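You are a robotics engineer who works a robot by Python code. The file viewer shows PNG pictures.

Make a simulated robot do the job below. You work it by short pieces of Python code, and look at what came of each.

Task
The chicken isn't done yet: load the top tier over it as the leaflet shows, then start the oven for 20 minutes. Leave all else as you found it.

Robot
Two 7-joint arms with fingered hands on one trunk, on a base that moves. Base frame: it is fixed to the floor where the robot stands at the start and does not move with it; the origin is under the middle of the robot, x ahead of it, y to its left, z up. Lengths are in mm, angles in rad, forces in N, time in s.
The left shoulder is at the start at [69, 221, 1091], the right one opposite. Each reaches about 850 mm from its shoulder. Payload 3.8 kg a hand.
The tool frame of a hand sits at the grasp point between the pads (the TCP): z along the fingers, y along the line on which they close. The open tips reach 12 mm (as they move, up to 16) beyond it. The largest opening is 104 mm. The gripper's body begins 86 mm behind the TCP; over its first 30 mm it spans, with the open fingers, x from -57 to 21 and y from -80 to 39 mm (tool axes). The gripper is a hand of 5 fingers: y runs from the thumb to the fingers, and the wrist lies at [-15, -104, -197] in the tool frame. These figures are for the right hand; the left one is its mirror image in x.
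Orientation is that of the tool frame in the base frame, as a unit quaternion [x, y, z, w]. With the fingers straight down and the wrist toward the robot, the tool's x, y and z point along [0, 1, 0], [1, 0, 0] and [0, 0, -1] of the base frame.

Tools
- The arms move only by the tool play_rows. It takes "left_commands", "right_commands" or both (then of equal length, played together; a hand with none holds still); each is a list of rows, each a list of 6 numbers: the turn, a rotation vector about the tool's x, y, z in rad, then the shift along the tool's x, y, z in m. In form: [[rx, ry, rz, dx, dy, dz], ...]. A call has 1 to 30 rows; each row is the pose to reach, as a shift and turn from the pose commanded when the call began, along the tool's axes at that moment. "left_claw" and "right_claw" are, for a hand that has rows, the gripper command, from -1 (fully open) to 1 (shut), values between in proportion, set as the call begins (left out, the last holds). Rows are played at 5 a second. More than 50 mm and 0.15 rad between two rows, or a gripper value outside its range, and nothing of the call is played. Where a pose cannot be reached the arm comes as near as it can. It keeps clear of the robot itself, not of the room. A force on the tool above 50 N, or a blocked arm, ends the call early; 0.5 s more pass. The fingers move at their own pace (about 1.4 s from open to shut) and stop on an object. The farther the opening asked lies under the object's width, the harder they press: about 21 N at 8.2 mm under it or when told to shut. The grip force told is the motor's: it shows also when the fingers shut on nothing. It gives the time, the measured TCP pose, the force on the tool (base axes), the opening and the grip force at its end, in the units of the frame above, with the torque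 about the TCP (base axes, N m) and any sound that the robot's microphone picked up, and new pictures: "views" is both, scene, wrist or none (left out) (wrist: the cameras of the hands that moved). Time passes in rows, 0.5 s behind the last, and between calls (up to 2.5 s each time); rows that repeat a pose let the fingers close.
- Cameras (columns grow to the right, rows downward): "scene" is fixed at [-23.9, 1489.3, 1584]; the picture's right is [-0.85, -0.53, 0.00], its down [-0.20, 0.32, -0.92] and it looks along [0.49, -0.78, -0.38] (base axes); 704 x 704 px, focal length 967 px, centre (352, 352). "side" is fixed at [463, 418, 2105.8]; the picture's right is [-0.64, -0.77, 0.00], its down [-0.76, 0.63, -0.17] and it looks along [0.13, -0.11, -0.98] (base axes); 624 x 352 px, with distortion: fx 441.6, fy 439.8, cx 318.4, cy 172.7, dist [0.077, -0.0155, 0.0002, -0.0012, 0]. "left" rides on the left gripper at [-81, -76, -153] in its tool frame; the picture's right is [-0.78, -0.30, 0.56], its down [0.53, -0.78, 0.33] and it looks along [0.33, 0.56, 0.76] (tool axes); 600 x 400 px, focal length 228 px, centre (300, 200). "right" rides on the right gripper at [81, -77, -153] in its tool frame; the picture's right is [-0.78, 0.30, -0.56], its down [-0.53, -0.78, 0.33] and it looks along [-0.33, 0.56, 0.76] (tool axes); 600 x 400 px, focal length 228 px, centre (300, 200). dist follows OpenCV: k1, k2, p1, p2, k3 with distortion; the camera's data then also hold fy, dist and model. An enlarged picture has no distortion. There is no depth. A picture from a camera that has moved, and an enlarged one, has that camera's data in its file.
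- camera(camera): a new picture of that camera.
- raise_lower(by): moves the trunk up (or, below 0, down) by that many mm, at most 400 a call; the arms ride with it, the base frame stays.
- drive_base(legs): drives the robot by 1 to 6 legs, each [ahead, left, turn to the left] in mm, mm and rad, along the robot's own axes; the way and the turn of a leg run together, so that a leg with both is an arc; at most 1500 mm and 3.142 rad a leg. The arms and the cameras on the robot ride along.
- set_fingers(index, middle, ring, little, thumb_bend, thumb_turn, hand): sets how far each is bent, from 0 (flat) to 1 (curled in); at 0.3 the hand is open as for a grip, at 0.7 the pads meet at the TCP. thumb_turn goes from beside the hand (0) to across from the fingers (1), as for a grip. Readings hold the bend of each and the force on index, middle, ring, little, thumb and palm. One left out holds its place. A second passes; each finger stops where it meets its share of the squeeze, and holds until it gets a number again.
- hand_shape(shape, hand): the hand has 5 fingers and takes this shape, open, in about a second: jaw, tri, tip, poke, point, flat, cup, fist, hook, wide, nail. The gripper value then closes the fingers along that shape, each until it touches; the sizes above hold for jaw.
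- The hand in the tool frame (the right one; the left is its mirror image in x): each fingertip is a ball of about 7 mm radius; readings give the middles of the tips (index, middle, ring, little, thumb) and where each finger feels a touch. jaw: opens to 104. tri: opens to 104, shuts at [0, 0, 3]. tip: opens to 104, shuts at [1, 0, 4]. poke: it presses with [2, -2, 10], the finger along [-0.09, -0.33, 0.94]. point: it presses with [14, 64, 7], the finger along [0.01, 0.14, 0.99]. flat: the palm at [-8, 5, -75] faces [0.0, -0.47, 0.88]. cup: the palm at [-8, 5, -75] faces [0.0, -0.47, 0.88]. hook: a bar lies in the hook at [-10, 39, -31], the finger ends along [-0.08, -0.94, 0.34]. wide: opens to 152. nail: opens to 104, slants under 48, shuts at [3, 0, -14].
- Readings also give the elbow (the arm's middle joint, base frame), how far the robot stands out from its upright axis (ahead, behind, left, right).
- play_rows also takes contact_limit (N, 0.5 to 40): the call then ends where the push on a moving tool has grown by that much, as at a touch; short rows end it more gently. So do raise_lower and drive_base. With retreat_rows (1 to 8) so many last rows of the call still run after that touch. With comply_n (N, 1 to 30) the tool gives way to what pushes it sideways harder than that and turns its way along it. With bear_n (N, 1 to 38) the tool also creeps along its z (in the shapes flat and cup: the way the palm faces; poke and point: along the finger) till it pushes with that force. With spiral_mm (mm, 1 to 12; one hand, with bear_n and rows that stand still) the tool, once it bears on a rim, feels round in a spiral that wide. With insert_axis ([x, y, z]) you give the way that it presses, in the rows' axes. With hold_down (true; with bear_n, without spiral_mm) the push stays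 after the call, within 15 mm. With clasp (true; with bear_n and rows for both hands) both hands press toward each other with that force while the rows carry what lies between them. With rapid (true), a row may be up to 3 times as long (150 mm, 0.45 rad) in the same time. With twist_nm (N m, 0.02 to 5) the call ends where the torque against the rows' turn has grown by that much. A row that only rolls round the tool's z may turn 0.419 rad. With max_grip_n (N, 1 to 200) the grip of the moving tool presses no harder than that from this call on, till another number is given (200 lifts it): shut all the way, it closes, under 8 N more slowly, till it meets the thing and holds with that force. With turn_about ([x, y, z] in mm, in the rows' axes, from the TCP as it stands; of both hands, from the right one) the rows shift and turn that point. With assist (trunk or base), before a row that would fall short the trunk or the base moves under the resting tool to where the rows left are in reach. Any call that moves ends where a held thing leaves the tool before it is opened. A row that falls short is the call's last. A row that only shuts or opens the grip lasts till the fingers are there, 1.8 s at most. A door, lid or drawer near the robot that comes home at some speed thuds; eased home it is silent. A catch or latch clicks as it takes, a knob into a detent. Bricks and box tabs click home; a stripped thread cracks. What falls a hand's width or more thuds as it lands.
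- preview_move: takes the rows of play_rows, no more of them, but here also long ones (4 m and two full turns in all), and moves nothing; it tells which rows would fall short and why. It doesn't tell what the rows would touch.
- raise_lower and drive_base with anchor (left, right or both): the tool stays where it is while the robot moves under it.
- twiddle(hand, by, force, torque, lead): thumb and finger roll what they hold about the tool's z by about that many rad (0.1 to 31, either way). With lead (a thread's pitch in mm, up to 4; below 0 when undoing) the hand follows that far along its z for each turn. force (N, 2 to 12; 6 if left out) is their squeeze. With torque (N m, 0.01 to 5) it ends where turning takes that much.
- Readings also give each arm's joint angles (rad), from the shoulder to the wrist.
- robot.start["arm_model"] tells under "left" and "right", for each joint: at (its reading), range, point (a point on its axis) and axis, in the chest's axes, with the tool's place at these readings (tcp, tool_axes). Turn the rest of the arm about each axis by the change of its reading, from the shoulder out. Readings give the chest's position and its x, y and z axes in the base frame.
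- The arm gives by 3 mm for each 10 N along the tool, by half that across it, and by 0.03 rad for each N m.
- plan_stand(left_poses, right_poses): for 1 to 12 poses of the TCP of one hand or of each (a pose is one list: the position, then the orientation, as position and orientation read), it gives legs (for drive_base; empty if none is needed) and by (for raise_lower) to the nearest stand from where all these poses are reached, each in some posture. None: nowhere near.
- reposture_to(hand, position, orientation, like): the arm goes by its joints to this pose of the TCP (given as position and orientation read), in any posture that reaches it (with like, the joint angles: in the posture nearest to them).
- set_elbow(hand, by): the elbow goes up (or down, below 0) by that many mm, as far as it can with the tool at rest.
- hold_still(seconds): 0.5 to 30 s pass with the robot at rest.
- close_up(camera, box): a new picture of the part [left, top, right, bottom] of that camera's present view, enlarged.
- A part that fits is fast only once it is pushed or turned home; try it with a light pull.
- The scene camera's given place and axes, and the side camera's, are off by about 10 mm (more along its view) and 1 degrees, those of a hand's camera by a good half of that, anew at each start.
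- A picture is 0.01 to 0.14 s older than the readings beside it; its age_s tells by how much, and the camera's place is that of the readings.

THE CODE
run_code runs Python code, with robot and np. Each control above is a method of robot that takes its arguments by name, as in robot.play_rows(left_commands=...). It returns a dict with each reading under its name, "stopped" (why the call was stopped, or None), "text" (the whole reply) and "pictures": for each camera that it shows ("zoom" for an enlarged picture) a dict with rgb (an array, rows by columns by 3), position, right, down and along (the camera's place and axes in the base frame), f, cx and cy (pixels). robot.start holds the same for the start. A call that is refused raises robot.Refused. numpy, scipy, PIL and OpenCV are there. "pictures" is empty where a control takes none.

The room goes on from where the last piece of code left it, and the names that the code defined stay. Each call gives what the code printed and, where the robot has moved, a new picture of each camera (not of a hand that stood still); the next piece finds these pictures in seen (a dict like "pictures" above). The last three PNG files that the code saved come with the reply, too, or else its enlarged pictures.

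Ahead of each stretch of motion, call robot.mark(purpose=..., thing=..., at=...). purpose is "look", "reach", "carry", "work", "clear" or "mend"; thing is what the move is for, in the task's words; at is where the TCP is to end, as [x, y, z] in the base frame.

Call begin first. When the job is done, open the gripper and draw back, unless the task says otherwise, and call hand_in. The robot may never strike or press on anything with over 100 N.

Request:
begin()

```text
The code runs in /workdir/runs/start0.
time_s: 0.0
left_position: [397.1, 326.5, 1210.7]
left_orientation: [0.707, 0.707, 0.0, 0.0]
left_ft_force: [0.6, 0.9, -0.2]
left_wrist_torque: [0.02, 0.02, -0.01]
left_grip_width: 103.6
left_gripper_force: 0.0
left_shape: jaw
left_bend: [0.3, 0.3, 0.3, 0.3, 0.3, 0.97]
left_finger forces: [0.0, 0.0, 0.1, 0.1, 0.0, 0.0]
left_fingertips: [[-6.1, 58.0, 2.7], [10.6, 59.3, 4.2], [28.0, 60.0, 0.3], [43.3, 57.8, -19.8], [-0.1, -59.2, 1.8]]
left_joint angles: [0.438, 1.957, 0.59, 1.916, 1.95, -1.583, 0.536]
left_elbow: [64.6, 482.7, 1218.5]
right_position: [489.7, -82.1, 1302.4]
right_orientation: [0.708, 0.707, 0.001, 0.0]
right_ft_force: [-0.2, 0.3, 0.8]
right_wrist_torque: [-0.01, -0.01, 0.0]
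right_grip_width: 103.8
right_gripper_force: 0.0
right_shape: jaw
right_bend: [0.3, 0.3, 0.3, 0.3, 0.3, 0.97]
right_finger forces: [0.0, 0.0, 0.0, 0.0, 0.0, 0.0]
right_fingertips: [[5.9, 58.1, 2.9], [-11.8, 59.1, 4.1], [-27.5, 59.0, -0.4], [-43.4, 56.4, -19.2], [-0.4, -58.5, 2.2]]
right_joint angles: [2.543, 0.438, -1.346, 1.293, -1.539, 1.864, -2.269]
right_elbow: [263.5, -316.8, 1288.4]
trunk travel left (down, up): [-175.0, 281.0]
robot x, y, heading: [3.0, -0.4, -0.001]
stands out: [566.0, 316.0, 562.0, 393.0]
chest position: [29.8, -1.1, 1098.6]
chest axes: [[0.9785, 0.0, -0.2061], [0.0, 1.0, -0.0001], [0.2061, 0.0001, 0.9785]]
at 0 s; pictures: scene, right, left, side
```

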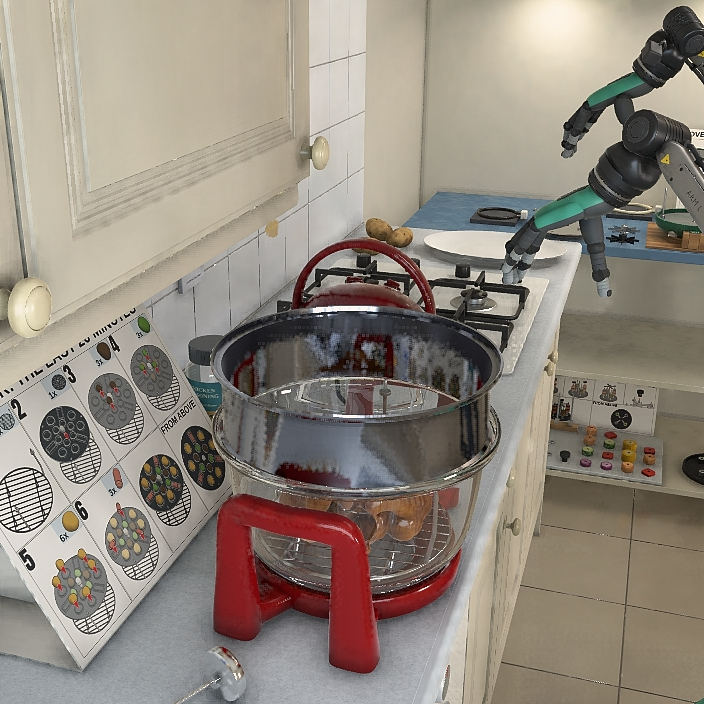

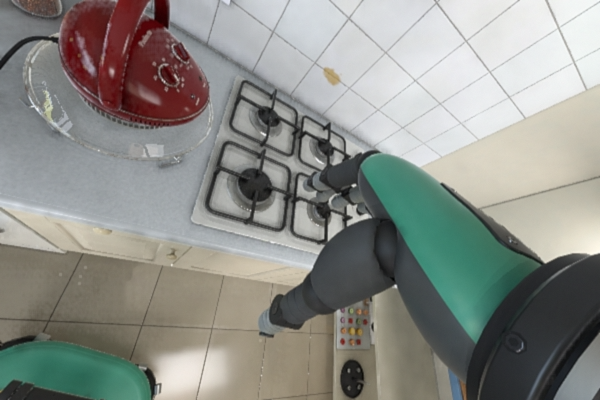

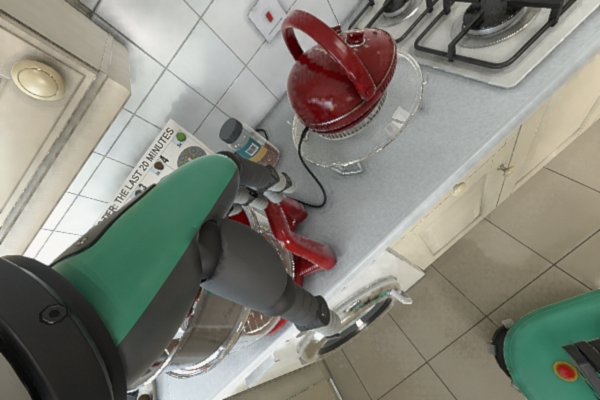

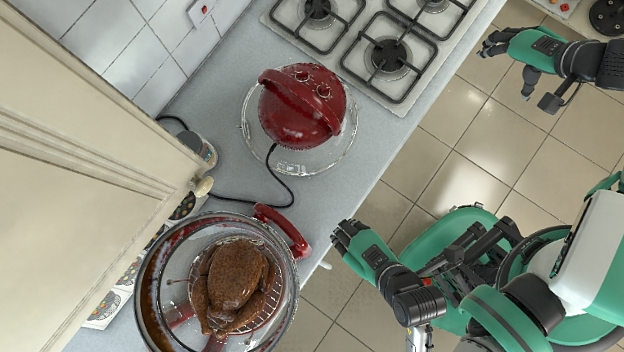

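```python
print(robot.start.keys())
print(robot.start['arm_model'])
for k,v in robot.start['pictures'].items():
    print(k,{a:(b if a!='rgb' else b.shape) for a,b in v.items()})
from PIL import Image
def sv(r,name):
    p=r['pictures']
    k=list(p.keys())[0]
    Image.fromarray(p[k]['rgb']).save(name)
    return p[k]
a=sv(robot.close_up(camera='scene',box=[0,290,240,680]),'a.png')
b=sv(robot.close_up(camera='scene',box=[534,360,704,530]),'b.png')
c=sv(robot.close_up(camera='scene',box=[420,100,704,300]),'c.png')
print(a['rgb'].shape)
```

```text
dict_keys(['stopped', 'text', 'time_s', 'left_position', 'left_orientation', 'left_ft_force', 'left_wrist_torque', 'left_grip_width', 'left_gripper_force', 'left_shape', 'left_bend', 'left_finger forces', 'left_fingertips', 'left_joint angles', 'left_elbow', 'right_position', 'right_orientation', 'right_ft_force', 'right_wrist_torque', 'right_grip_width', 'right_gripper_force', 'right_shape', 'right_bend', 'right_finger forces', 'right_fingertips', 'right_joint angles', 'right_elbow', 'trunk travel left (down, up)', 'robot x, y, heading', 'stands out', 'chest position', 'chest axes', 'pictures', 'arm_model'])
{'left': {'at': [0.43878, 1.95651, 0.58922, 1.91637, 1.94988, -1.58249, 0.53651], 'range': [[-1.15192, 2.96706], [-0.40143, 2.56563], [-2.56563, 2.56563], [0.03491, 2.51327], [-2.86234, 2.86234], [-2.00713, 2.00713], [-3.00197, 3.00197]], 'point': [[39.7, 152.0, 0.2], [39.7, 221.0, 0.2], [25.7, 302.2, 30.1], [8.8, 485.4, 123.9], [68.1, 455.5, 210.4], [192.2, 341.6, 356.6], [233.6, 341.7, 320.5]], 'axis': [[0.0, -1.0, -0.0001], [0.9052, 0.0, 0.425], [0.1599, -0.9265, -0.3406], [0.8304, 0.3128, -0.4612], [-0.5564, 0.5105, -0.6556], [-0.3354, -0.8598, -0.3849], [-0.7536, -0.0002, 0.6573]], 'slides': [False, False, False, False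, False, False, False], 'tcp': [335.1, 326.7, 185.2], 'tool_axes': [[-0.0006, 1.0, -0.0003], [0.9785, 0.0006, 0.2063], [0.2063, -0.0002, -0.9785]]}, 'right': {'at': [2.54294, 0.43755, -1.34565, 1.29364, -1.53955, 1.86419, -2.2684], 'range': [[-1.15192, 2.96706], [-0.40143, 2.56563], [-2.56563, 2.56563], [0.03491, 2.51327], [-2.86234, 2.86234], [-2.00713, 2.00713], [-3.00197, 3.00197]], 'point': [[39.7, -152.2, 0.2], [39.7, -221.2, 0.2], [84.4, -258.3, 65.8], [190.1, -318.8, 232.5], [223.8, -261.1, 318.7], [265.3, -97.6, 464.6], [306.7, -97.5, 428.4]], 'axis': [[0.0, -1.0, -0.0001], [0.8262, 0.0001, -0.5633], [0.5102, -0.4238, 0.7483], [-0.8587, -0.2022, 0.4709], [0.186, 0.7332, 0.654], [-0.5042, 0.6426, -0.5769], [0.7535, 0.0009, -0.6575]], 'slides': [False, False, False, False, False, False, False], 'tcp': [408.1, -82.4, 293.1], 'tool_axes': [[-0.0005, 1.0, 0.0008], [0.9785, 0.0003, 0.2061], [0.2061, 0.0009, -0.9785]]}}
scene {'position': array([ -23.9, 1489.3, 1584. ]), 'right': array([-0.8452, -0.5345,  0.    ]), 'down': array([-0.2036,  0.322 , -0.9246]), 'along': array([ 0.4942, -0.7814, -0.381 ]), 'f': 967.1, 'cx': 352.0, 'cy': 352.0, 'age_s': 0.03, 'rgb': (704, 704, 3)}
right {'position': array([ 4.1410e+02, -1.4000e+00,  1.4536e+03]), 'right': array([ 0.2953, -0.7763,  0.5569]), 'down': array([-0.777 , -0.5343, -0.3329]), 'along': array([ 0.556 , -0.3344, -0.7609]), 'f': 227.9, 'cx': 300.0, 'cy': 200.0, 'age_s': 0.037, 'rgb': (400, 600, 3)}
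left {'position': array([ 319.6,  246.3, 1364.4]), 'right': array([-0.2952, -0.7766, -0.5566]), 'down': array([-0.7772,  0.534 , -0.3329]), 'along': array([ 0.5557,  0.3343, -0.7612]), 'f': 227.9, 'cx': 300.0, 'cy': 200.0, 'age_s': 0.021, 'rgb': (400, 600, 3)}
side {'position': array([ 463. ,  418. , 2105.8]), 'right': array([-0.639 , -0.7692,  0.    ]), 'down': array([-0.7574,  0.6292, -0.1745]), 'along': array([ 0.1342, -0.1115, -0.9847]), 'f': 441.6, 'cx': 318.4, 'cy': 172.7, 'fy': 439.8, 'dist': array([ 0.077 , -0.0155,  0.0002, -0.0012,  0.    ]), 'model': 'radial', 'age_s': 0.031, 'rgb': (352, 624, 3)}
(704, 704, 3)
at 0 s; pictures: a.png, b.png, c.png
```

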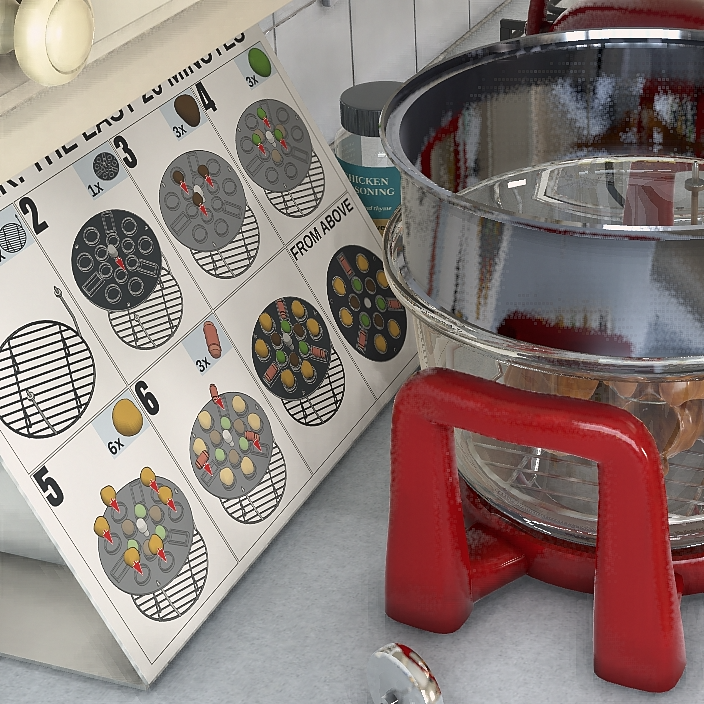

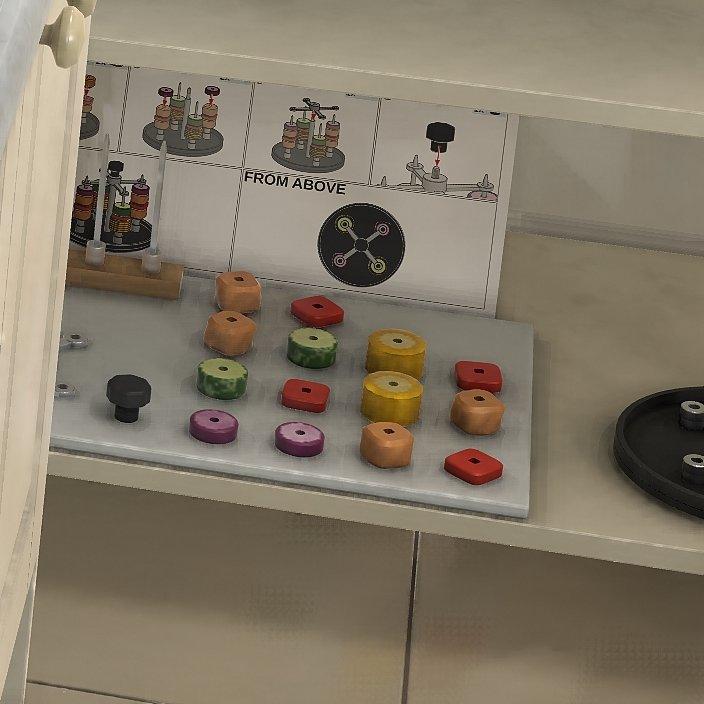

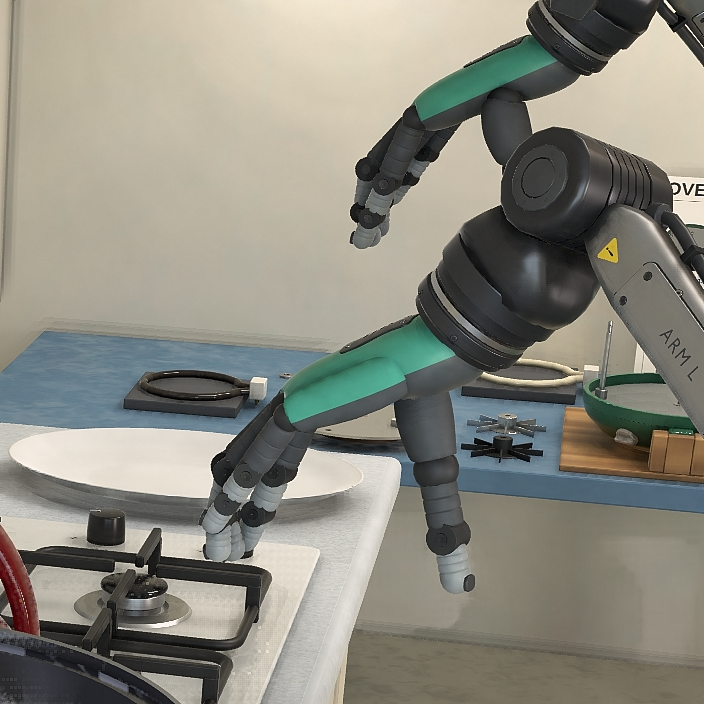

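```python
a=sv(robot.close_up(camera='scene',box=[0,300,130,560]),'a.png')
b=sv(robot.close_up(camera='scene',box=[80,290,220,450]),'b.png')
c=sv(robot.close_up(camera='scene',box=[110,400,240,540]),'c.png')
```

```text
at 0 s; pictures: a.png, b.png, c.png
```

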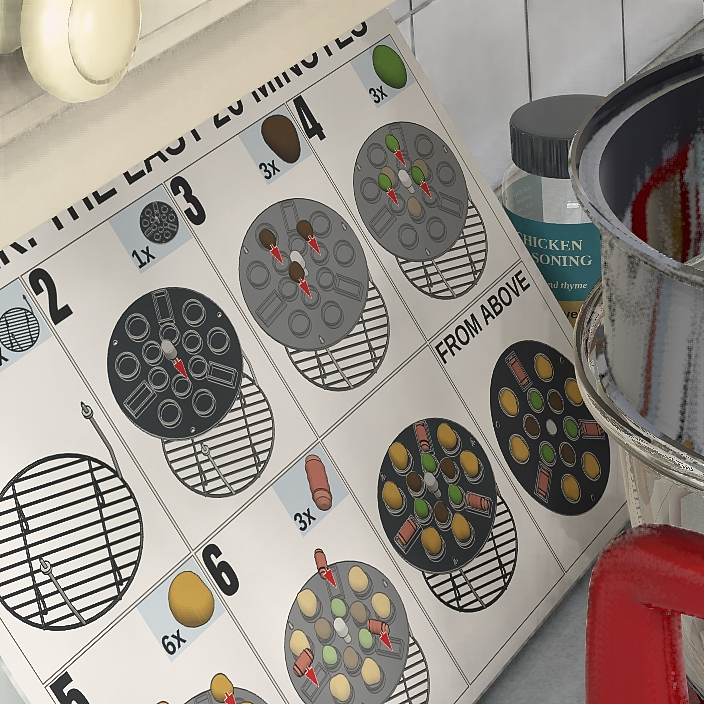

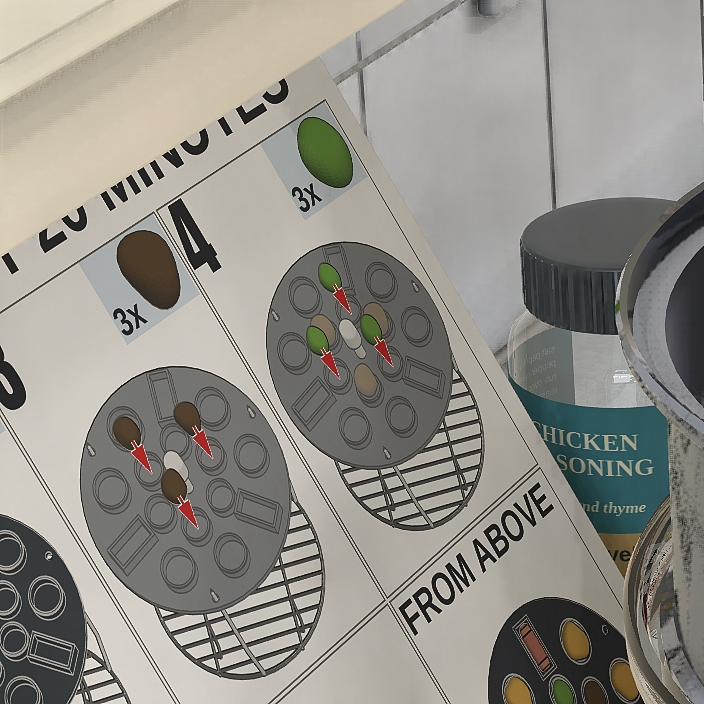

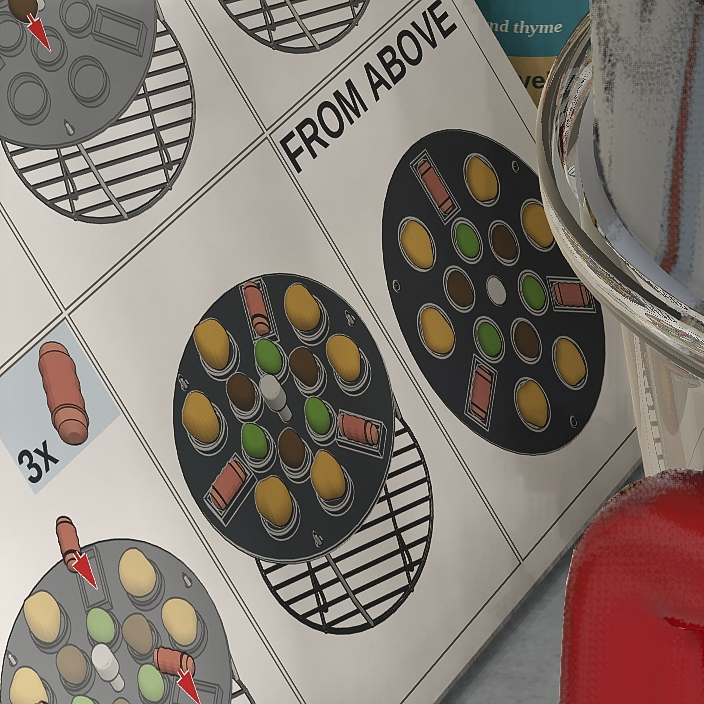

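```python
a=sv(robot.close_up(camera='scene',box=[20,470,180,650]),'a.png')
b=sv(robot.close_up(camera='side',box=[60,160,340,352]),'b.png')
c=sv(robot.close_up(camera='side',box=[200,20,400,220]),'c.png')
```

```text
at 0 s; pictures: a.png, b.png, c.png
```

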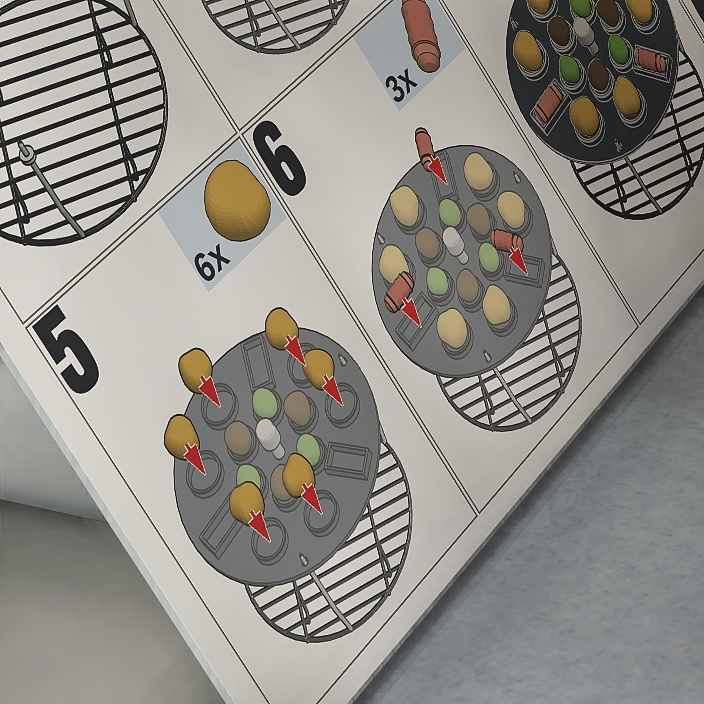

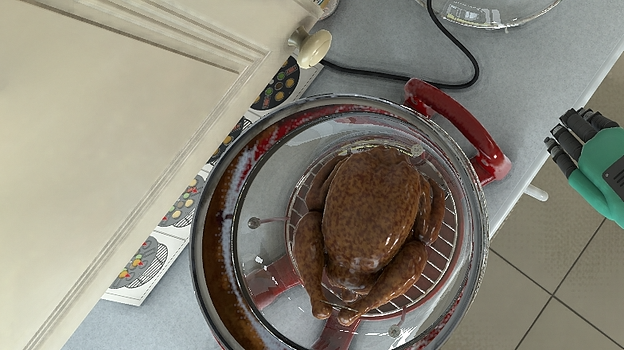

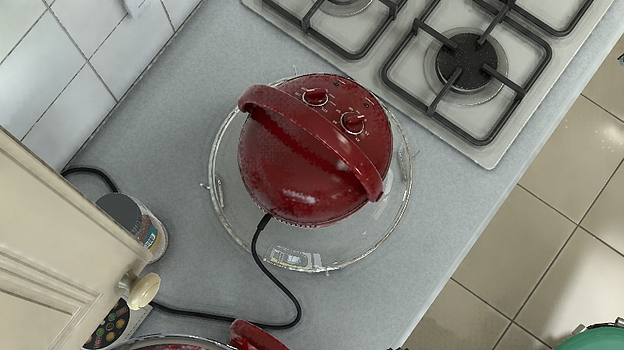

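```python
a=sv(robot.close_up(camera='side',box=[275,55,355,115]),'a.png')
b=sv(robot.close_up(camera='left',box=[0,130,400,400]),'b.png')
c=sv(robot.close_up(camera='right',box=[0,0,240,180]),'c.png')
```

```text
at 0 s; pictures: a.png, b.png, c.png
```

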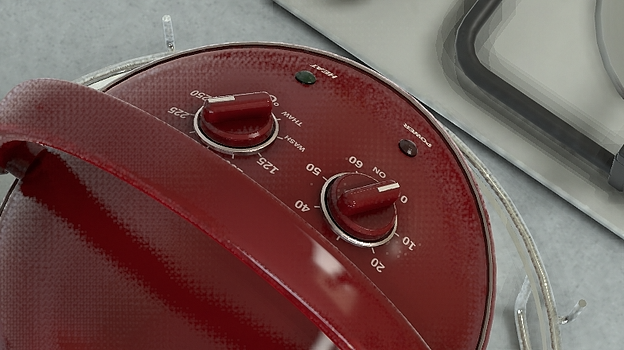

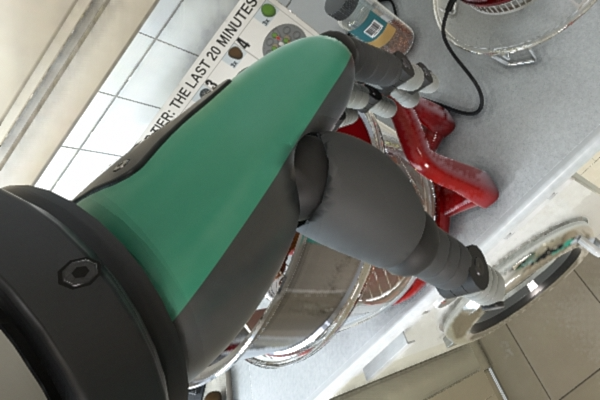

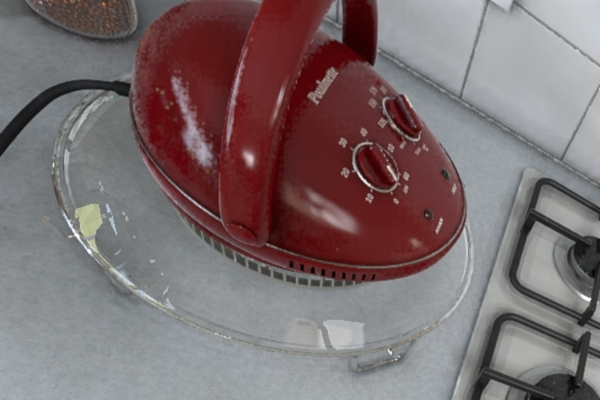

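```python
import cv2
from scipy.spatial.transform import Rotation as Rot
np.set_printoptions(precision=3,suppress=True,linewidth=160)
def ray(p,u,v):
    f=p['f']; fy=p.get('fy',f)
    x=(u-p['cx'])/f; y=(v-p['cy'])/fy
    if 'dist' in p and p['dist'] is not None and np.any(p['dist']):
        K=np.array([[f,0,p['cx']],[0,fy,p['cy']],[0,0,1.]])
        x,y=cv2.undistortPoints(np.array([[[u,v]]],float),K,np.array(p['dist']))[0,0]
    d=np.array(p['right'])*x+np.array(p['down'])*y+np.array(p['along'])
    return np.array(p['position'],float),d/np.linalg.norm(d)
def onz(p,u,v,z):
    o,d=ray(p,u,v); return o+d*(z-o[2])/d[2]
def proj(p,X):
    X=np.array(X,float)-np.array(p['position'])
    z=X@p['along']; x=X@p['right']/z; y=X@p['down']/z
    if 'dist' in p and p['dist'] is not None and np.any(p['dist']):
        k1,k2,p1,p2,k3=p['dist']; r2=x*x+y*y; c=1+k1*r2+k2*r2**2+k3*r2**3
        x,y=x*c+2*p1*x*y+p2*(r2+2*x*x), y*c+p1*(r2+2*y*y)+2*p2*x*y
    return np.array([p['cx']+p['f']*x,p['cy']+p.get('fy',p['f'])*y]).T
def tri(*obs):
    A=np.zeros((3,3));b=np.zeros(3);R=[]
    for p,u,v in obs:
        o,d=ray(p,u,v);M=np.eye(3)-np.outer(d,d);A+=M;b+=M@o;R.append((o,M))
    X=np.linalg.solve(A,b)
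    return X,np.array([np.linalg.norm(M@(X-o)) for o,M in R])
S0=robot.start['pictures']
sc,sd,lf,rt=S0['scene'],S0['side'],S0['left'],S0['right']
print('knob',tri((sc,319,153),(sd,203,186)))
print('jar cap',tri((sc,205,346),(sd,193,142),(lf,229,130)))
print('burner',tri((sc,474,297),(sd,389,55),(rt,254,184)))
print('hob corner',tri((sd,404,117),(rt,192,220)))
for z in (850,880,900):
    print(z,'counter edge',onz(sd,404,143,z),onz(sd,490,25,z),onz(sd,310,275,z),onz(sc,440,690,z),onz(sc,580,245,z))
    print('  leaflet foot',onz(sc,82,670,z),'therm',onz(sc,225,690,z),'oven feet',onz(sc,236,636,z),onz(sc,355,670,z))
print('left cam',onz(lf,150,398,880))
```

```text
knob (array([ 664.566,  494.25 , 1356.738]), array([9.252, 9.252]))
jar cap (array([ 859.209,  492.857, 1059.955]), array([7.524, 8.614, 9.62 ]))
burner (array([719.884, -74.239, 986.858]), array([21.906, 26.235,  5.128]))
hob corner (array([596.813,  -8.168, 898.479]), array([0.557, 0.557]))
850 counter edge [542.579  27.405 850.   ] [ 652.63  -412.549  850.   ] [427.279 477.719 850.   ] [336.909 741.383 850.   ] [ 812.187 -994.318  850.   ]
  leaflet foot [686.736 925.377 850.   ] therm [532.776 865.247 850.   ] oven feet [578.793 788.809 850.   ] [431.089 763.708 850.   ]
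880 counter edge [540.677  36.736 880.   ] [ 648.1   -392.708  880.   ] [428.132 476.293 880.   ] [322.162 771.951 880.   ] [ 778.015 -892.808  880.   ]
  leaflet foot [657.691 948.426 880.   ] therm [510.023 890.754 880.   ] oven feet [554.16 817.44 880.  ] [412.493 793.364 880.   ]
900 counter edge [539.41   42.956 900.   ] [ 645.08  -379.481  900.   ] [428.701 475.342 900.   ] [312.331 792.331 900.   ] [ 755.233 -825.134  900.   ]
  leaflet foot [638.327 963.792 900.   ] therm [494.855 907.758 900.   ] oven feet [537.738 836.527 900.   ] [400.095 813.135 900.   ]
left cam [ 372.54  1173.482  880.   ]
at 0 s; pictures: none, as the robot has not moved
```

```python
o1=sv(robot.close_up(camera='scene',box=[190,280,520,610]),'a.png')
o2=sv(robot.close_up(camera='side',box=[120,205,320,352]),'b.png')
o3=sv(robot.close_up(camera='scene',box=[280,220,450,390]),'c.png')
for o in (o1,o2,o3): print({a:(b if a!='rgb' else b.shape) for a,b in o.items()})
```

```text
{'position': array([ -23.9, 1489.3, 1584. ]), 'right': array([-0.845, -0.534,  0.   ]), 'down': array([-0.204,  0.322, -0.925]), 'along': array([ 0.494, -0.781, -0.381]), 'f': 2063.2, 'cx': 345.6, 'cy': 153.6, 'age_s': 0.03, 'rgb': (704, 704, 3)}
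{'position': array([ 463. ,  418. , 2105.8]), 'right': array([-0.639, -0.769,  0.   ]), 'down': array([-0.757,  0.629, -0.174]), 'along': array([ 0.134, -0.112, -0.985]), 'f': 1059.7, 'cx': 544.1, 'cy': -76.6, 'age_s': 0.031, 'rgb': (350, 624, 3)}
{'position': array([ -23.9, 1489.3, 1584. ]), 'right': array([-0.845, -0.534,  0.   ]), 'down': array([-0.204,  0.322, -0.925]), 'along': array([ 0.494, -0.781, -0.381]), 'f': 4005.0, 'cx': 298.2, 'cy': 546.6, 'age_s': 0.03, 'rgb': (704, 704, 3)}
at 0 s; pictures: a.png, b.png, c.png
```

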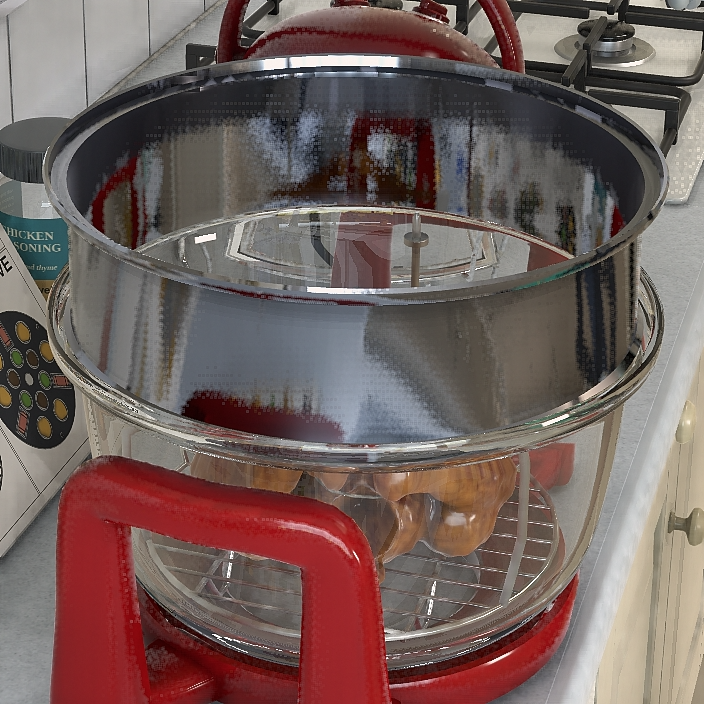

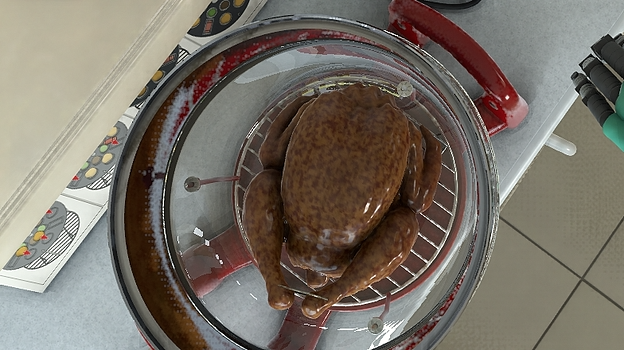

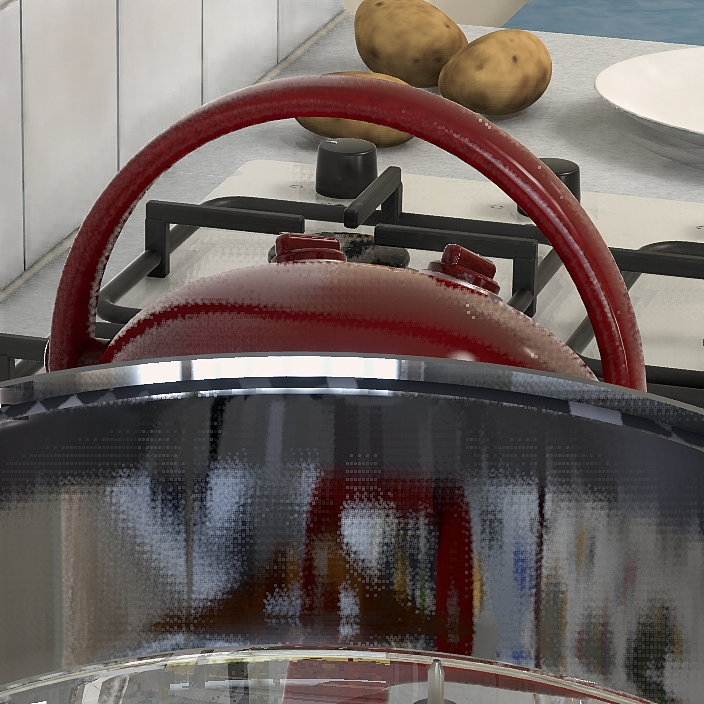

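```python
from scipy.optimize import least_squares
def tips(r,h):
    R=Rot.from_quat(r[h+'_orientation']).as_matrix()
    return np.array(r[h+'_position'])+np.array(r[h+'_fingertips'])@R.T
for h in ('left','right'):
    T=tips(robot.start,h); print(h,T); print(proj(sc,T)); print(proj(sd,T))
def fitcircle(obs,x0):
    def res(x):
        out=[]
        for p,pts in obs:
            for u,v in pts:
                P=onz(p,u,v,x[2]); out.append(np.hypot(P[0]-x[0],P[1]-x[1])-x[3])
        return out
    s=least_squares(res,x0); return s.x,s.fun
ring=fitcircle([(o1,[(43,170),(669,180),(360,55),(200,68),(520,73),(100,103),(620,118),(360,294),(200,280),(540,279),(100,240),(640,228)]),(o2,[(108,205),(499,205),(305,15),(170,62),(440,66),(150,335),(450,335)])],[500,620,1190,160])
print(ring)
print('post',tri((o1,416,239),(o2,405,89)))
print('post tip',tri((o1,416,214),(o2,404,87)))
for z in (1090,1100):
  print([onz(o2,u,v,z) for u,v in [(405,89),(192,184),(376,325)]])
t1=sv(robot.close_up(camera='scene',box=[490,90,640,310]),'a.png')
t2=sv(robot.close_up(camera='side',box=[320,205,420,275]),'b.png')
t3=sv(robot.close_up(camera='side',box=[460,15,600,105]),'c.png')
```

```text
left [[ 455.1  320.4 1208. ]
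 [ 456.4  337.1 1206.5]
 [ 457.1  354.5 1210.4]
 [ 454.9  369.8 1230.5]
 [ 337.9  326.4 1208.9]]
[[516.449 257.589]
 [510.402 261.622]
 [504.693 261.987]
 [502.326 250.239]
 [600.201 272.379]]
[[358.028 222.584]
 [351.271 227.421]
 [344.595 232.608]
 [339.967 238.089]
 [394.548 270.395]]
right [[ 547.812  -76.278 1299.59 ]
 [ 548.789  -93.978 1298.367]
 [ 548.66  -109.684 1302.844]
 [ 546.011 -125.607 1321.618]
 [ 431.203  -82.414 1300.117]]
[[563.837 137.789]
 [567.042 136.903]
 [570.68  132.871]
 [576.476 120.488]
 [634.118 143.694]]
[[488.126  51.02 ]
 [494.412  45.311]
 [501.531  39.256]
 [513.058  30.27 ]
 [533.852  93.148]]
(array([ 525.543,  625.447, 1159.404,  167.426]), array([-8.851,  7.165, -2.328, -2.422,  2.928, -6.082,  0.675, -2.91 , -4.137,  8.265, -9.878,  6.725, 10.817, -6.884,  2.198, 16.048, -3.537,  2.008, -9.8  ]))
post (array([ 558.303,  504.844, 1058.08 ]), array([8.84, 8.84]))
post tip (array([ 559.15 ,  503.172, 1073.876]), array([8.513, 8.513]))
[array([ 563.096,  506.126, 1090.   ]), array([ 621.416,  713.374, 1090.   ]), array([ 413.245,  658.669, 1090.   ])]
[array([ 562.11 ,  505.258, 1100.   ]), array([ 619.856,  710.467, 1100.   ]), array([ 413.734,  656.3  , 1100.   ])]
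at 0 s; pictures: a.png, b.png, c.png
```

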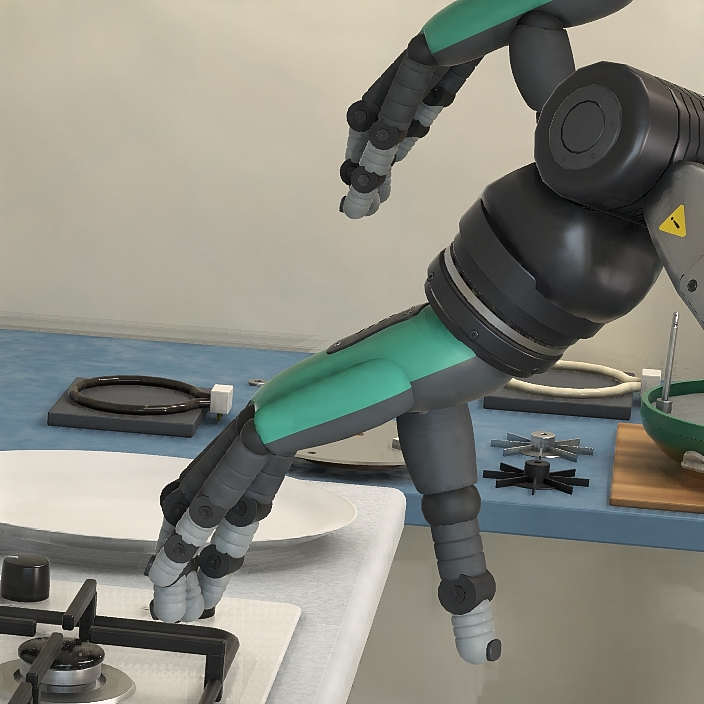

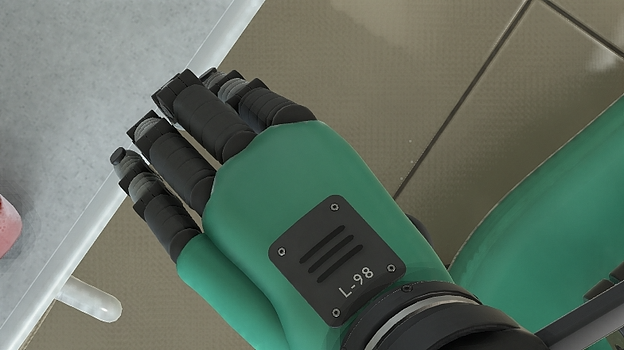

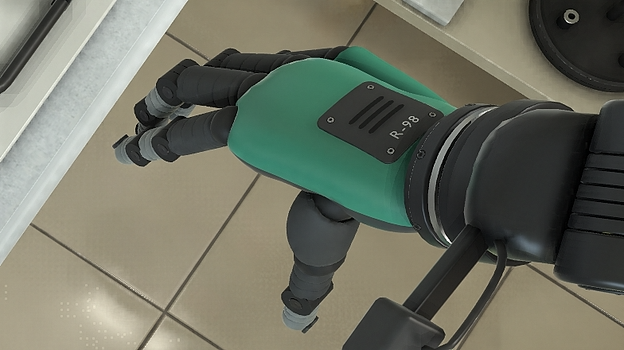

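```python
a=sv(robot.close_up(camera='left',box=[120,280,420,400]),'a.png')
b=sv(robot.close_up(camera='left',box=[110,350,200,400]),'b.png')
for uv in [(325,362),(345,398),(270,395)]:
    print(onz(lf,*uv,0))
c=sv(robot.close_up(camera='scene',box=[400,440,704,704]),'c.png')
```

```text
[ 282.045 1056.383    0.   ]
[ 110.504 1004.618    0.   ]
[ 220.797 1499.428    0.   ]
at 0 s; pictures: a.png, b.png, c.png
```

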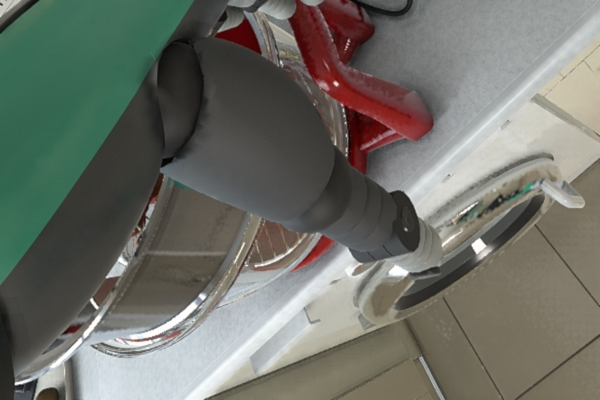

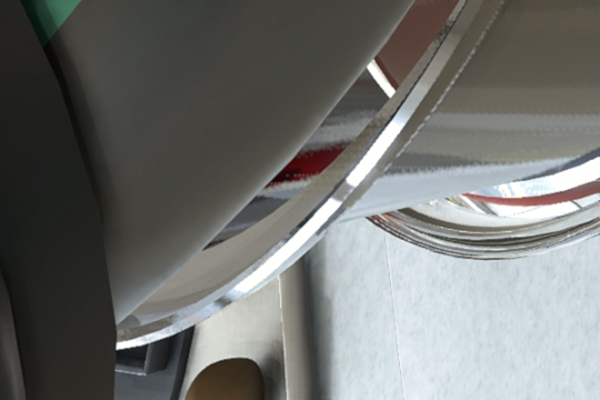

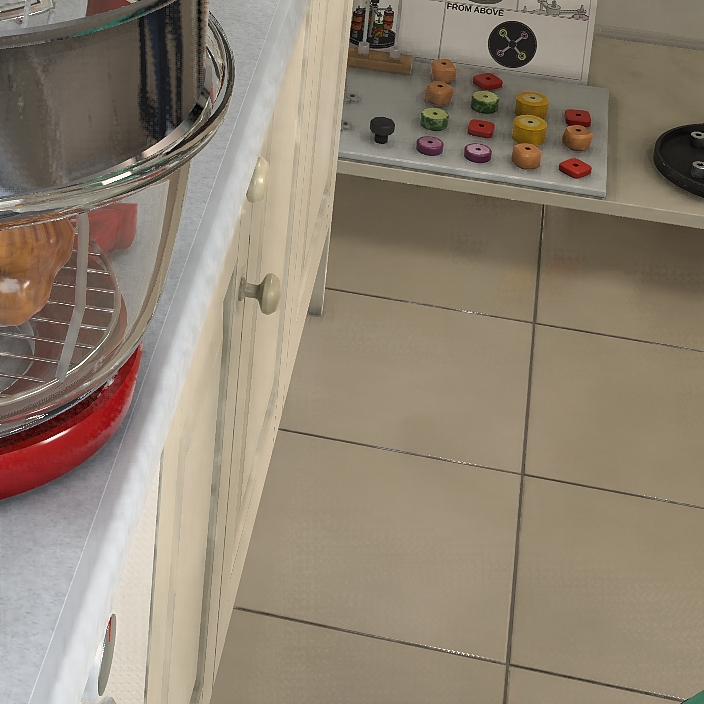

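```python
CAMS=['scene','side','left','right']
CORR={c:np.zeros(6) for c in CAMS}
def corr(p,c,x=None):
    x=CORR[c] if x is None else x
    R=np.array([p['right'],p['down'],p['along']],float).T
    U,_,Vt=np.linalg.svd(R); R=U@Vt
    R2=R@Rot.from_rotvec(x[:3]).as_matrix()
    q=dict(p); q['right'],q['down'],q['along']=R2.T; q['position']=np.array(p['position'],float)+R@x[3:]
    return q
OBS=[]   # cam, pic, u, v, point name, sigma px
KNOWN={} # name -> (xyz, sigma)
def ob(c,p,u,v,n,s=1.5): OBS.append((c,{k:w for k,w in p.items() if k!='rgb'},u,v,n,s))
TL=tips(robot.start,'left');TR=tips(robot.start,'right')
KNOWN['lth0']=(TL[4],2);KNOWN['lli0']=(TL[3],2);KNOWN['rth0']=(TR[4],2);KNOWN['rin0']=(TR[0],2);KNOWN['lri0']=(TL[2],2)
ob('scene',t1,477,645,'lth0',4);ob('scene',t1,170,607,'lri0',4);ob('scene',t1,355,205,'rin0',4)
ob('side',t2,126,162,'lli0',4);ob('side',t3,299,318,'rth0',4);ob('side',t3,127,150,'rin0',4)
ob('left',lf,332,324,'lth0',3);ob('right',rt,268,323,'rth0',3)
ob('scene',sc,320,153,'knob',1);ob('side',sd,203,186,'knob',1)
ob('scene',sc,205,343,'cap',1.5);ob('side',sd,190,141,'cap',1.5);ob('left',lf,229,129,'cap',1.5)
ob('side',sd,404,118,'hobc',1.5);ob('right',rt,191,220,'hobc',1.5)
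ob('side',sd,389,54,'burn',1);ob('right',rt,254,184,'burn',1)
ob('scene',o1,416,239,'postA',1.5);ob('side',o2,405,89,'postA',1.5)
def runBA(extra=None,verbose=True):
    names=sorted({o[4] for o in OBS})
    X0=[]
    for n in names:
        if n in KNOWN: X0.append(KNOWN[n][0])
        else: X0.append(tri(*[(corr(o[1],o[0]),o[2],o[3]) for o in OBS if o[4]==n])[0])
    x0=np.concatenate([CORR[c] for c in CAMS]+X0)
    def res(x):
        out=[];C={c:x[6*i:6*i+6] for i,c in enumerate(CAMS)};P={n:x[24+3*i:27+3*i] for i,n in enumerate(names)}
        for c,p,u,v,n,s in OBS: out+=list((proj(corr(p,c,C[c]),P[n])-[u,v])/s)
        for c in CAMS:
            k=1 if c in('scene','side') else .55
            out+=list(C[c][:3]/(0.014*k))+list(C[c][3:]/(np.array([8,8,14])*k))
        for n in names:
            if n in KNOWN: out+=list((P[n]-KNOWN[n][0])/KNOWN[n][1])
        if extra: out+=list(extra(P,C))
        return np.array(out)
    s=least_squares(res,x0,x_scale='jac',loss='soft_l1',f_scale=2)
    for i,c in enumerate(CAMS): CORR[c]=s.x[6*i:6*i+6]
    P={n:s.x[24+3*i:27+3*i] for i,n in enumerate(names)}
    if verbose:
        for c in CAMS: print(c,CORR[c])
        for i,o in enumerate(OBS):
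            e=s.fun[2*i:2*i+2]
            if np.hypot(*e)>1.8: print('  res',o[0],o[4],e*o[5])
    return P
P=runBA()
for n in P: print(n,P[n])
ring=fitcircle([(corr(o1,'scene'),[(43,170),(669,180),(360,55),(200,68),(520,73),(100,103),(620,118),(360,294),(200,280),(540,279),(100,240),(640,228)]),(corr(o2,'side'),[(108,205),(499,205),(305,15),(170,62),(440,66),(150,335),(450,335)])],[500,620,1190,160]);print(ring)
for z in (900,915):
    E=np.array([onz(corr(sd,'side'),404,143,z),onz(corr(sd,'side'),490,25,z),onz(corr(sd,'side'),310,275,z),onz(corr(sc,'scene'),440,690,z),onz(corr(sc,'scene'),580,245,z)]);print(E, np.polyfit(E[:,1],E[:,0],1))
```

```text
scene [ 0.011  0.005 -0.015 -6.524 -5.978 11.037]
side [ -0.     -0.     -0.014  12.253   0.554 -12.896]
left [ 0.002 -0.     0.001 -1.439 -1.891  2.239]
right [-0.001  0.004 -0.     2.57  -0.441  0.963]
  res side cap [-3.691 -0.616]
burn [754.053 -92.712 936.475]
cap [ 856.591  490.583 1075.135]
hobc [588.784  -9.913 926.   ]
knob [ 659.082  492.715 1371.126]
lli0 [ 454.531  370.128 1230.485]
lri0 [ 456.531  354.438 1209.88 ]
lth0 [ 337.387  326.19  1208.448]
postA [ 551.822  500.239 1079.242]
rin0 [ 549.147  -75.818 1299.846]
rth0 [ 430.597  -82.137 1299.927]
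(array([ 521.002,  620.037, 1178.137,  166.27 ]), array([-2.202, -2.138,  1.344,  0.747,  3.969, -2.562, -4.01 , -0.737,  3.186,  3.093, -1.014, -2.647,  0.784,  2.862, -3.88 ,  5.002, -0.937, -2.186,  1.326]))
[[ 533.413   30.673  900.   ]
 [ 646.281 -395.05   900.   ]
 [ 415.386  466.1    900.   ]
 [ 325.885  761.733  900.   ]
 [ 809.872 -974.778  900.   ]] [ -0.276 540.014]
[[ 532.424   35.347  915.   ]
 [ 643.902 -385.134  915.   ]
 [ 415.849  465.414  915.   ]
 [ 318.496  777.504  915.   ]
 [ 791.889 -921.     915.   ]] [ -0.276 538.973]
at 0 s; pictures: none, as the robot has not moved
```

```python
TH=0.269
def uv2b(u,v,z=0.): return np.array([u*np.cos(TH)-v*np.sin(TH),u*np.sin(TH)+v*np.cos(TH),z])
def b2uv(p): 
    p=np.array(p,float); return np.stack([p[...,0]*np.cos(TH)+p[...,1]*np.sin(TH),-p[...,0]*np.sin(TH)+p[...,1]*np.cos(TH),p[...,2]],-1)
def leg_to(cur,x,y,th):
    d=np.array([x-cur[0],y-cur[1]]);c,s=np.cos(cur[2]),np.sin(cur[2]);d=np.array([c*d[0]+s*d[1],-s*d[0]+c*d[1]]);t=th-cur[2]
    if abs(t)>1e-4:
        V=np.array([[np.sin(t),-(1-np.cos(t))],[1-np.cos(t),np.sin(t)]])/t; d=np.linalg.solve(V,d)
    return [float(d[0]),float(d[1]),float(t)]
g=uv2b(70,620)
robot.mark(purpose='reach',thing='top tier tray',at=[float(a) for a in uv2b(467,946,1410)])
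r=robot.raise_lower(by=200); print(r['text'])
leg=leg_to(r['robot x, y, heading'],g[0],g[1],TH);print(leg)
r=robot.drive_base(legs=[leg]); print(r['text'])
```

```text
time_s: 3.0
left_position: [396.3, 326.6, 1410.0]
left_orientation: [0.708, 0.707, 0.002, -0.002]
left_ft_force: [0.3, -0.9, 0.4]
left_wrist_torque: [0.0, 0.02, 0.0]
left_grip_width: 103.6
left_gripper_force: 0.1
left_shape: jaw
left_bend: [0.3, 0.3, 0.3, 0.3, 0.3, 0.97]
left_finger forces: [0.0, 0.0, 0.2, 0.0, 0.1, 0.0]
left_fingertips: [[-6.1, 58.0, 2.7], [10.6, 59.3, 4.2], [28.0, 60.0, 0.3], [43.3, 57.8, -19.8], [-0.1, -59.2, 1.8]]
left_joint angles: [0.141, 2.101, 0.504, 1.82, 1.993, -1.388, 0.473]
left_elbow: [23.2, 465.2, 1466.7]
right_position: [491.1, -82.2, 1500.1]
right_orientation: [0.706, 0.708, 0.002, 0.0]
right_ft_force: [0.0, -0.2, 0.9]
right_wrist_torque: [-0.02, 0.02, 0.0]
right_grip_width: 103.8
right_gripper_force: 0.1
right_shape: jaw
right_bend: [0.3, 0.3, 0.3, 0.3, 0.3, 0.97]
right_finger forces: [0.0, 0.1, 0.0, 0.1, 0.0, 0.0]
right_fingertips: [[5.9, 58.1, 2.9], [-11.8, 59.1, 4.1], [-27.5, 59.0, -0.4], [-43.4, 56.4, -19.2], [-0.4, -58.5, 2.2]]
right_joint angles: [2.264, 0.363, -1.323, 1.138, -1.656, 1.812, -2.374]
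right_elbow: [233.6, -297.5, 1484.7]
trunk travel left (down, up): [-375.0, 81.0]
robot x, y, heading: [3.0, -0.4, -0.001]
stands out: [567.0, 316.0, 543.0, 373.0]
chest position: [-23.9, -1.1, 1303.9]
chest axes: [[0.9998, 0.0, -0.0199], [0.0, 1.0, 0.0], [0.0199, 0.0, 0.9998]]
[-17.054321498346823, 626.4785546336542, 0.27]
time_s: 13.3
left_position: [205.7, 1005.9, 1409.5]
left_orientation: [0.61, 0.792, 0.0, 0.0]
left_ft_force: [0.2, 0.8, -0.1]
left_wrist_torque: [0.02, 0.03, 0.02]
left_grip_width: 103.6
left_gripper_force: 0.1
left_shape: jaw
left_bend: [0.3, 0.3, 0.3, 0.3, 0.3, 0.97]
left_finger forces: [0.0, 0.1, 0.0, 0.0, 0.0, 0.0]
left_fingertips: [[-6.1, 58.0, 2.7], [10.6, 59.3, 4.2], [28.0, 60.0, 0.3], [43.3, 57.8, -19.8], [-0.1, -59.2, 1.8]]
left_joint angles: [0.138, 2.103, 0.506, 1.817, 1.995, -1.388, 0.471]
left_elbow: [-190.4, 1042.2, 1464.0]
right_position: [400.9, 634.7, 1501.9]
right_orientation: [0.609, 0.793, 0.002, 0.0]
right_ft_force: [-1.4, 0.5, 0.5]
right_wrist_torque: [-0.02, -0.02, -0.01]
right_grip_width: 103.8
right_gripper_force: 0.2
right_shape: jaw
right_bend: [0.3, 0.3, 0.3, 0.3, 0.3, 0.97]
right_finger forces: [0.1, 0.1, 0.0, 0.1, 0.0, 0.0]
right_fingertips: [[5.9, 58.1, 2.9], [-11.8, 59.1, 4.1], [-27.5, 59.0, -0.4], [-43.4, 56.4, -19.2], [-0.4, -58.5, 2.2]]
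right_joint angles: [2.267, 0.363, -1.323, 1.138, -1.655, 1.813, -2.374]
right_elbow: [209.9, 355.8, 1484.4]
trunk travel left (down, up): [-374.0, 83.0]
robot x, y, heading: [-93.9, 587.1, 0.263]
stands out: [566.0, 325.0, 545.0, 371.0]
chest position: [-117.3, 582.8, 1302.9]
chest axes: [[0.9667, 0.255, -0.0196], [-0.2551, 0.9669, -0.0016], [0.0185, 0.0066, 0.9998]]
stops so far: 1
stopped in leg 1: the robot was blocked (base on something outside, left, 0.15 m up); the commanded pose is now the measured one
at 13 s; pictures: scene, right, left, side
```

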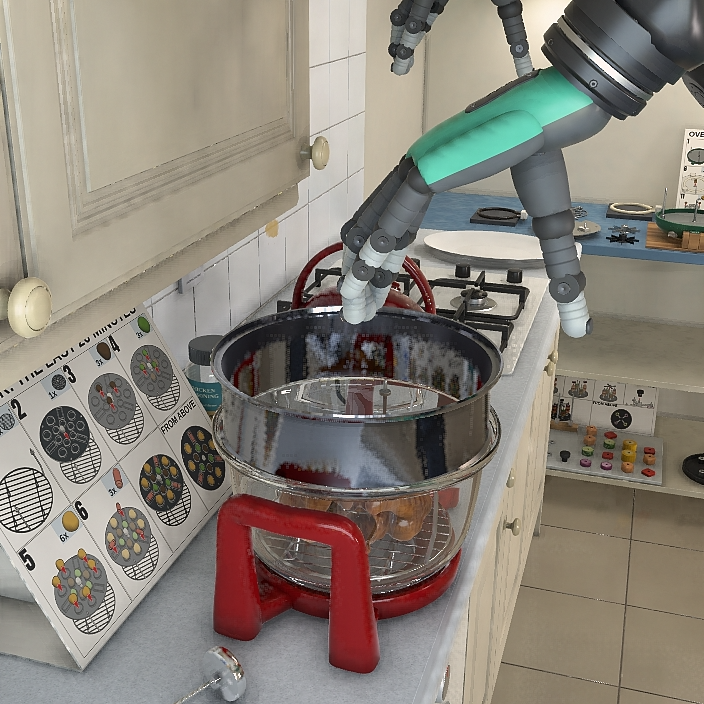

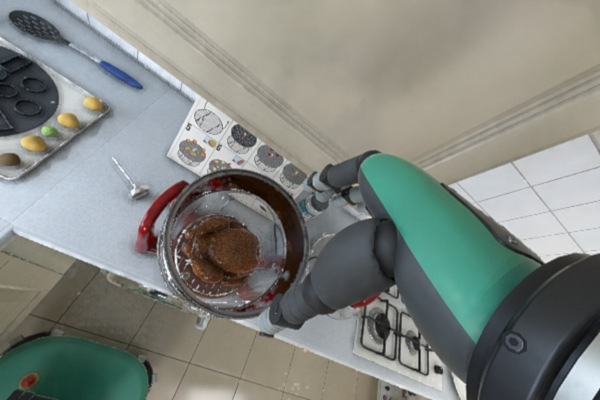

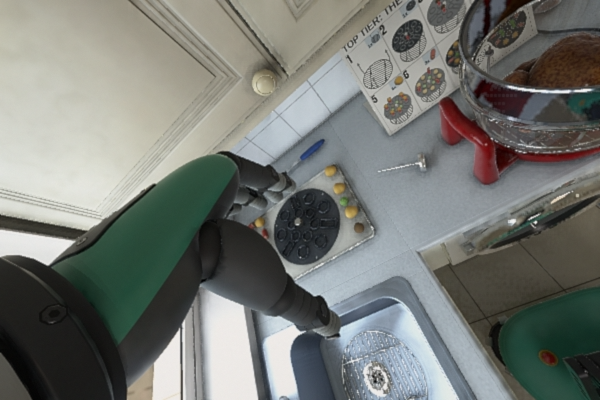

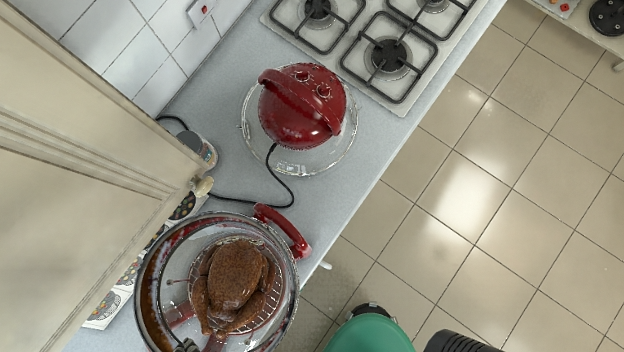

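```python
R1=r; S1=dict(seen)
l1=sv(robot.close_up(camera='left',box=[230,150,400,290]),'a.png')
r1=sv(robot.close_up(camera='right',box=[0,20,170,200]),'b.png')
l2=sv(robot.close_up(camera='left',box=[250,220,600,400]),'c.png')
```

```text
at 13 s; pictures: a.png, b.png, c.png
```

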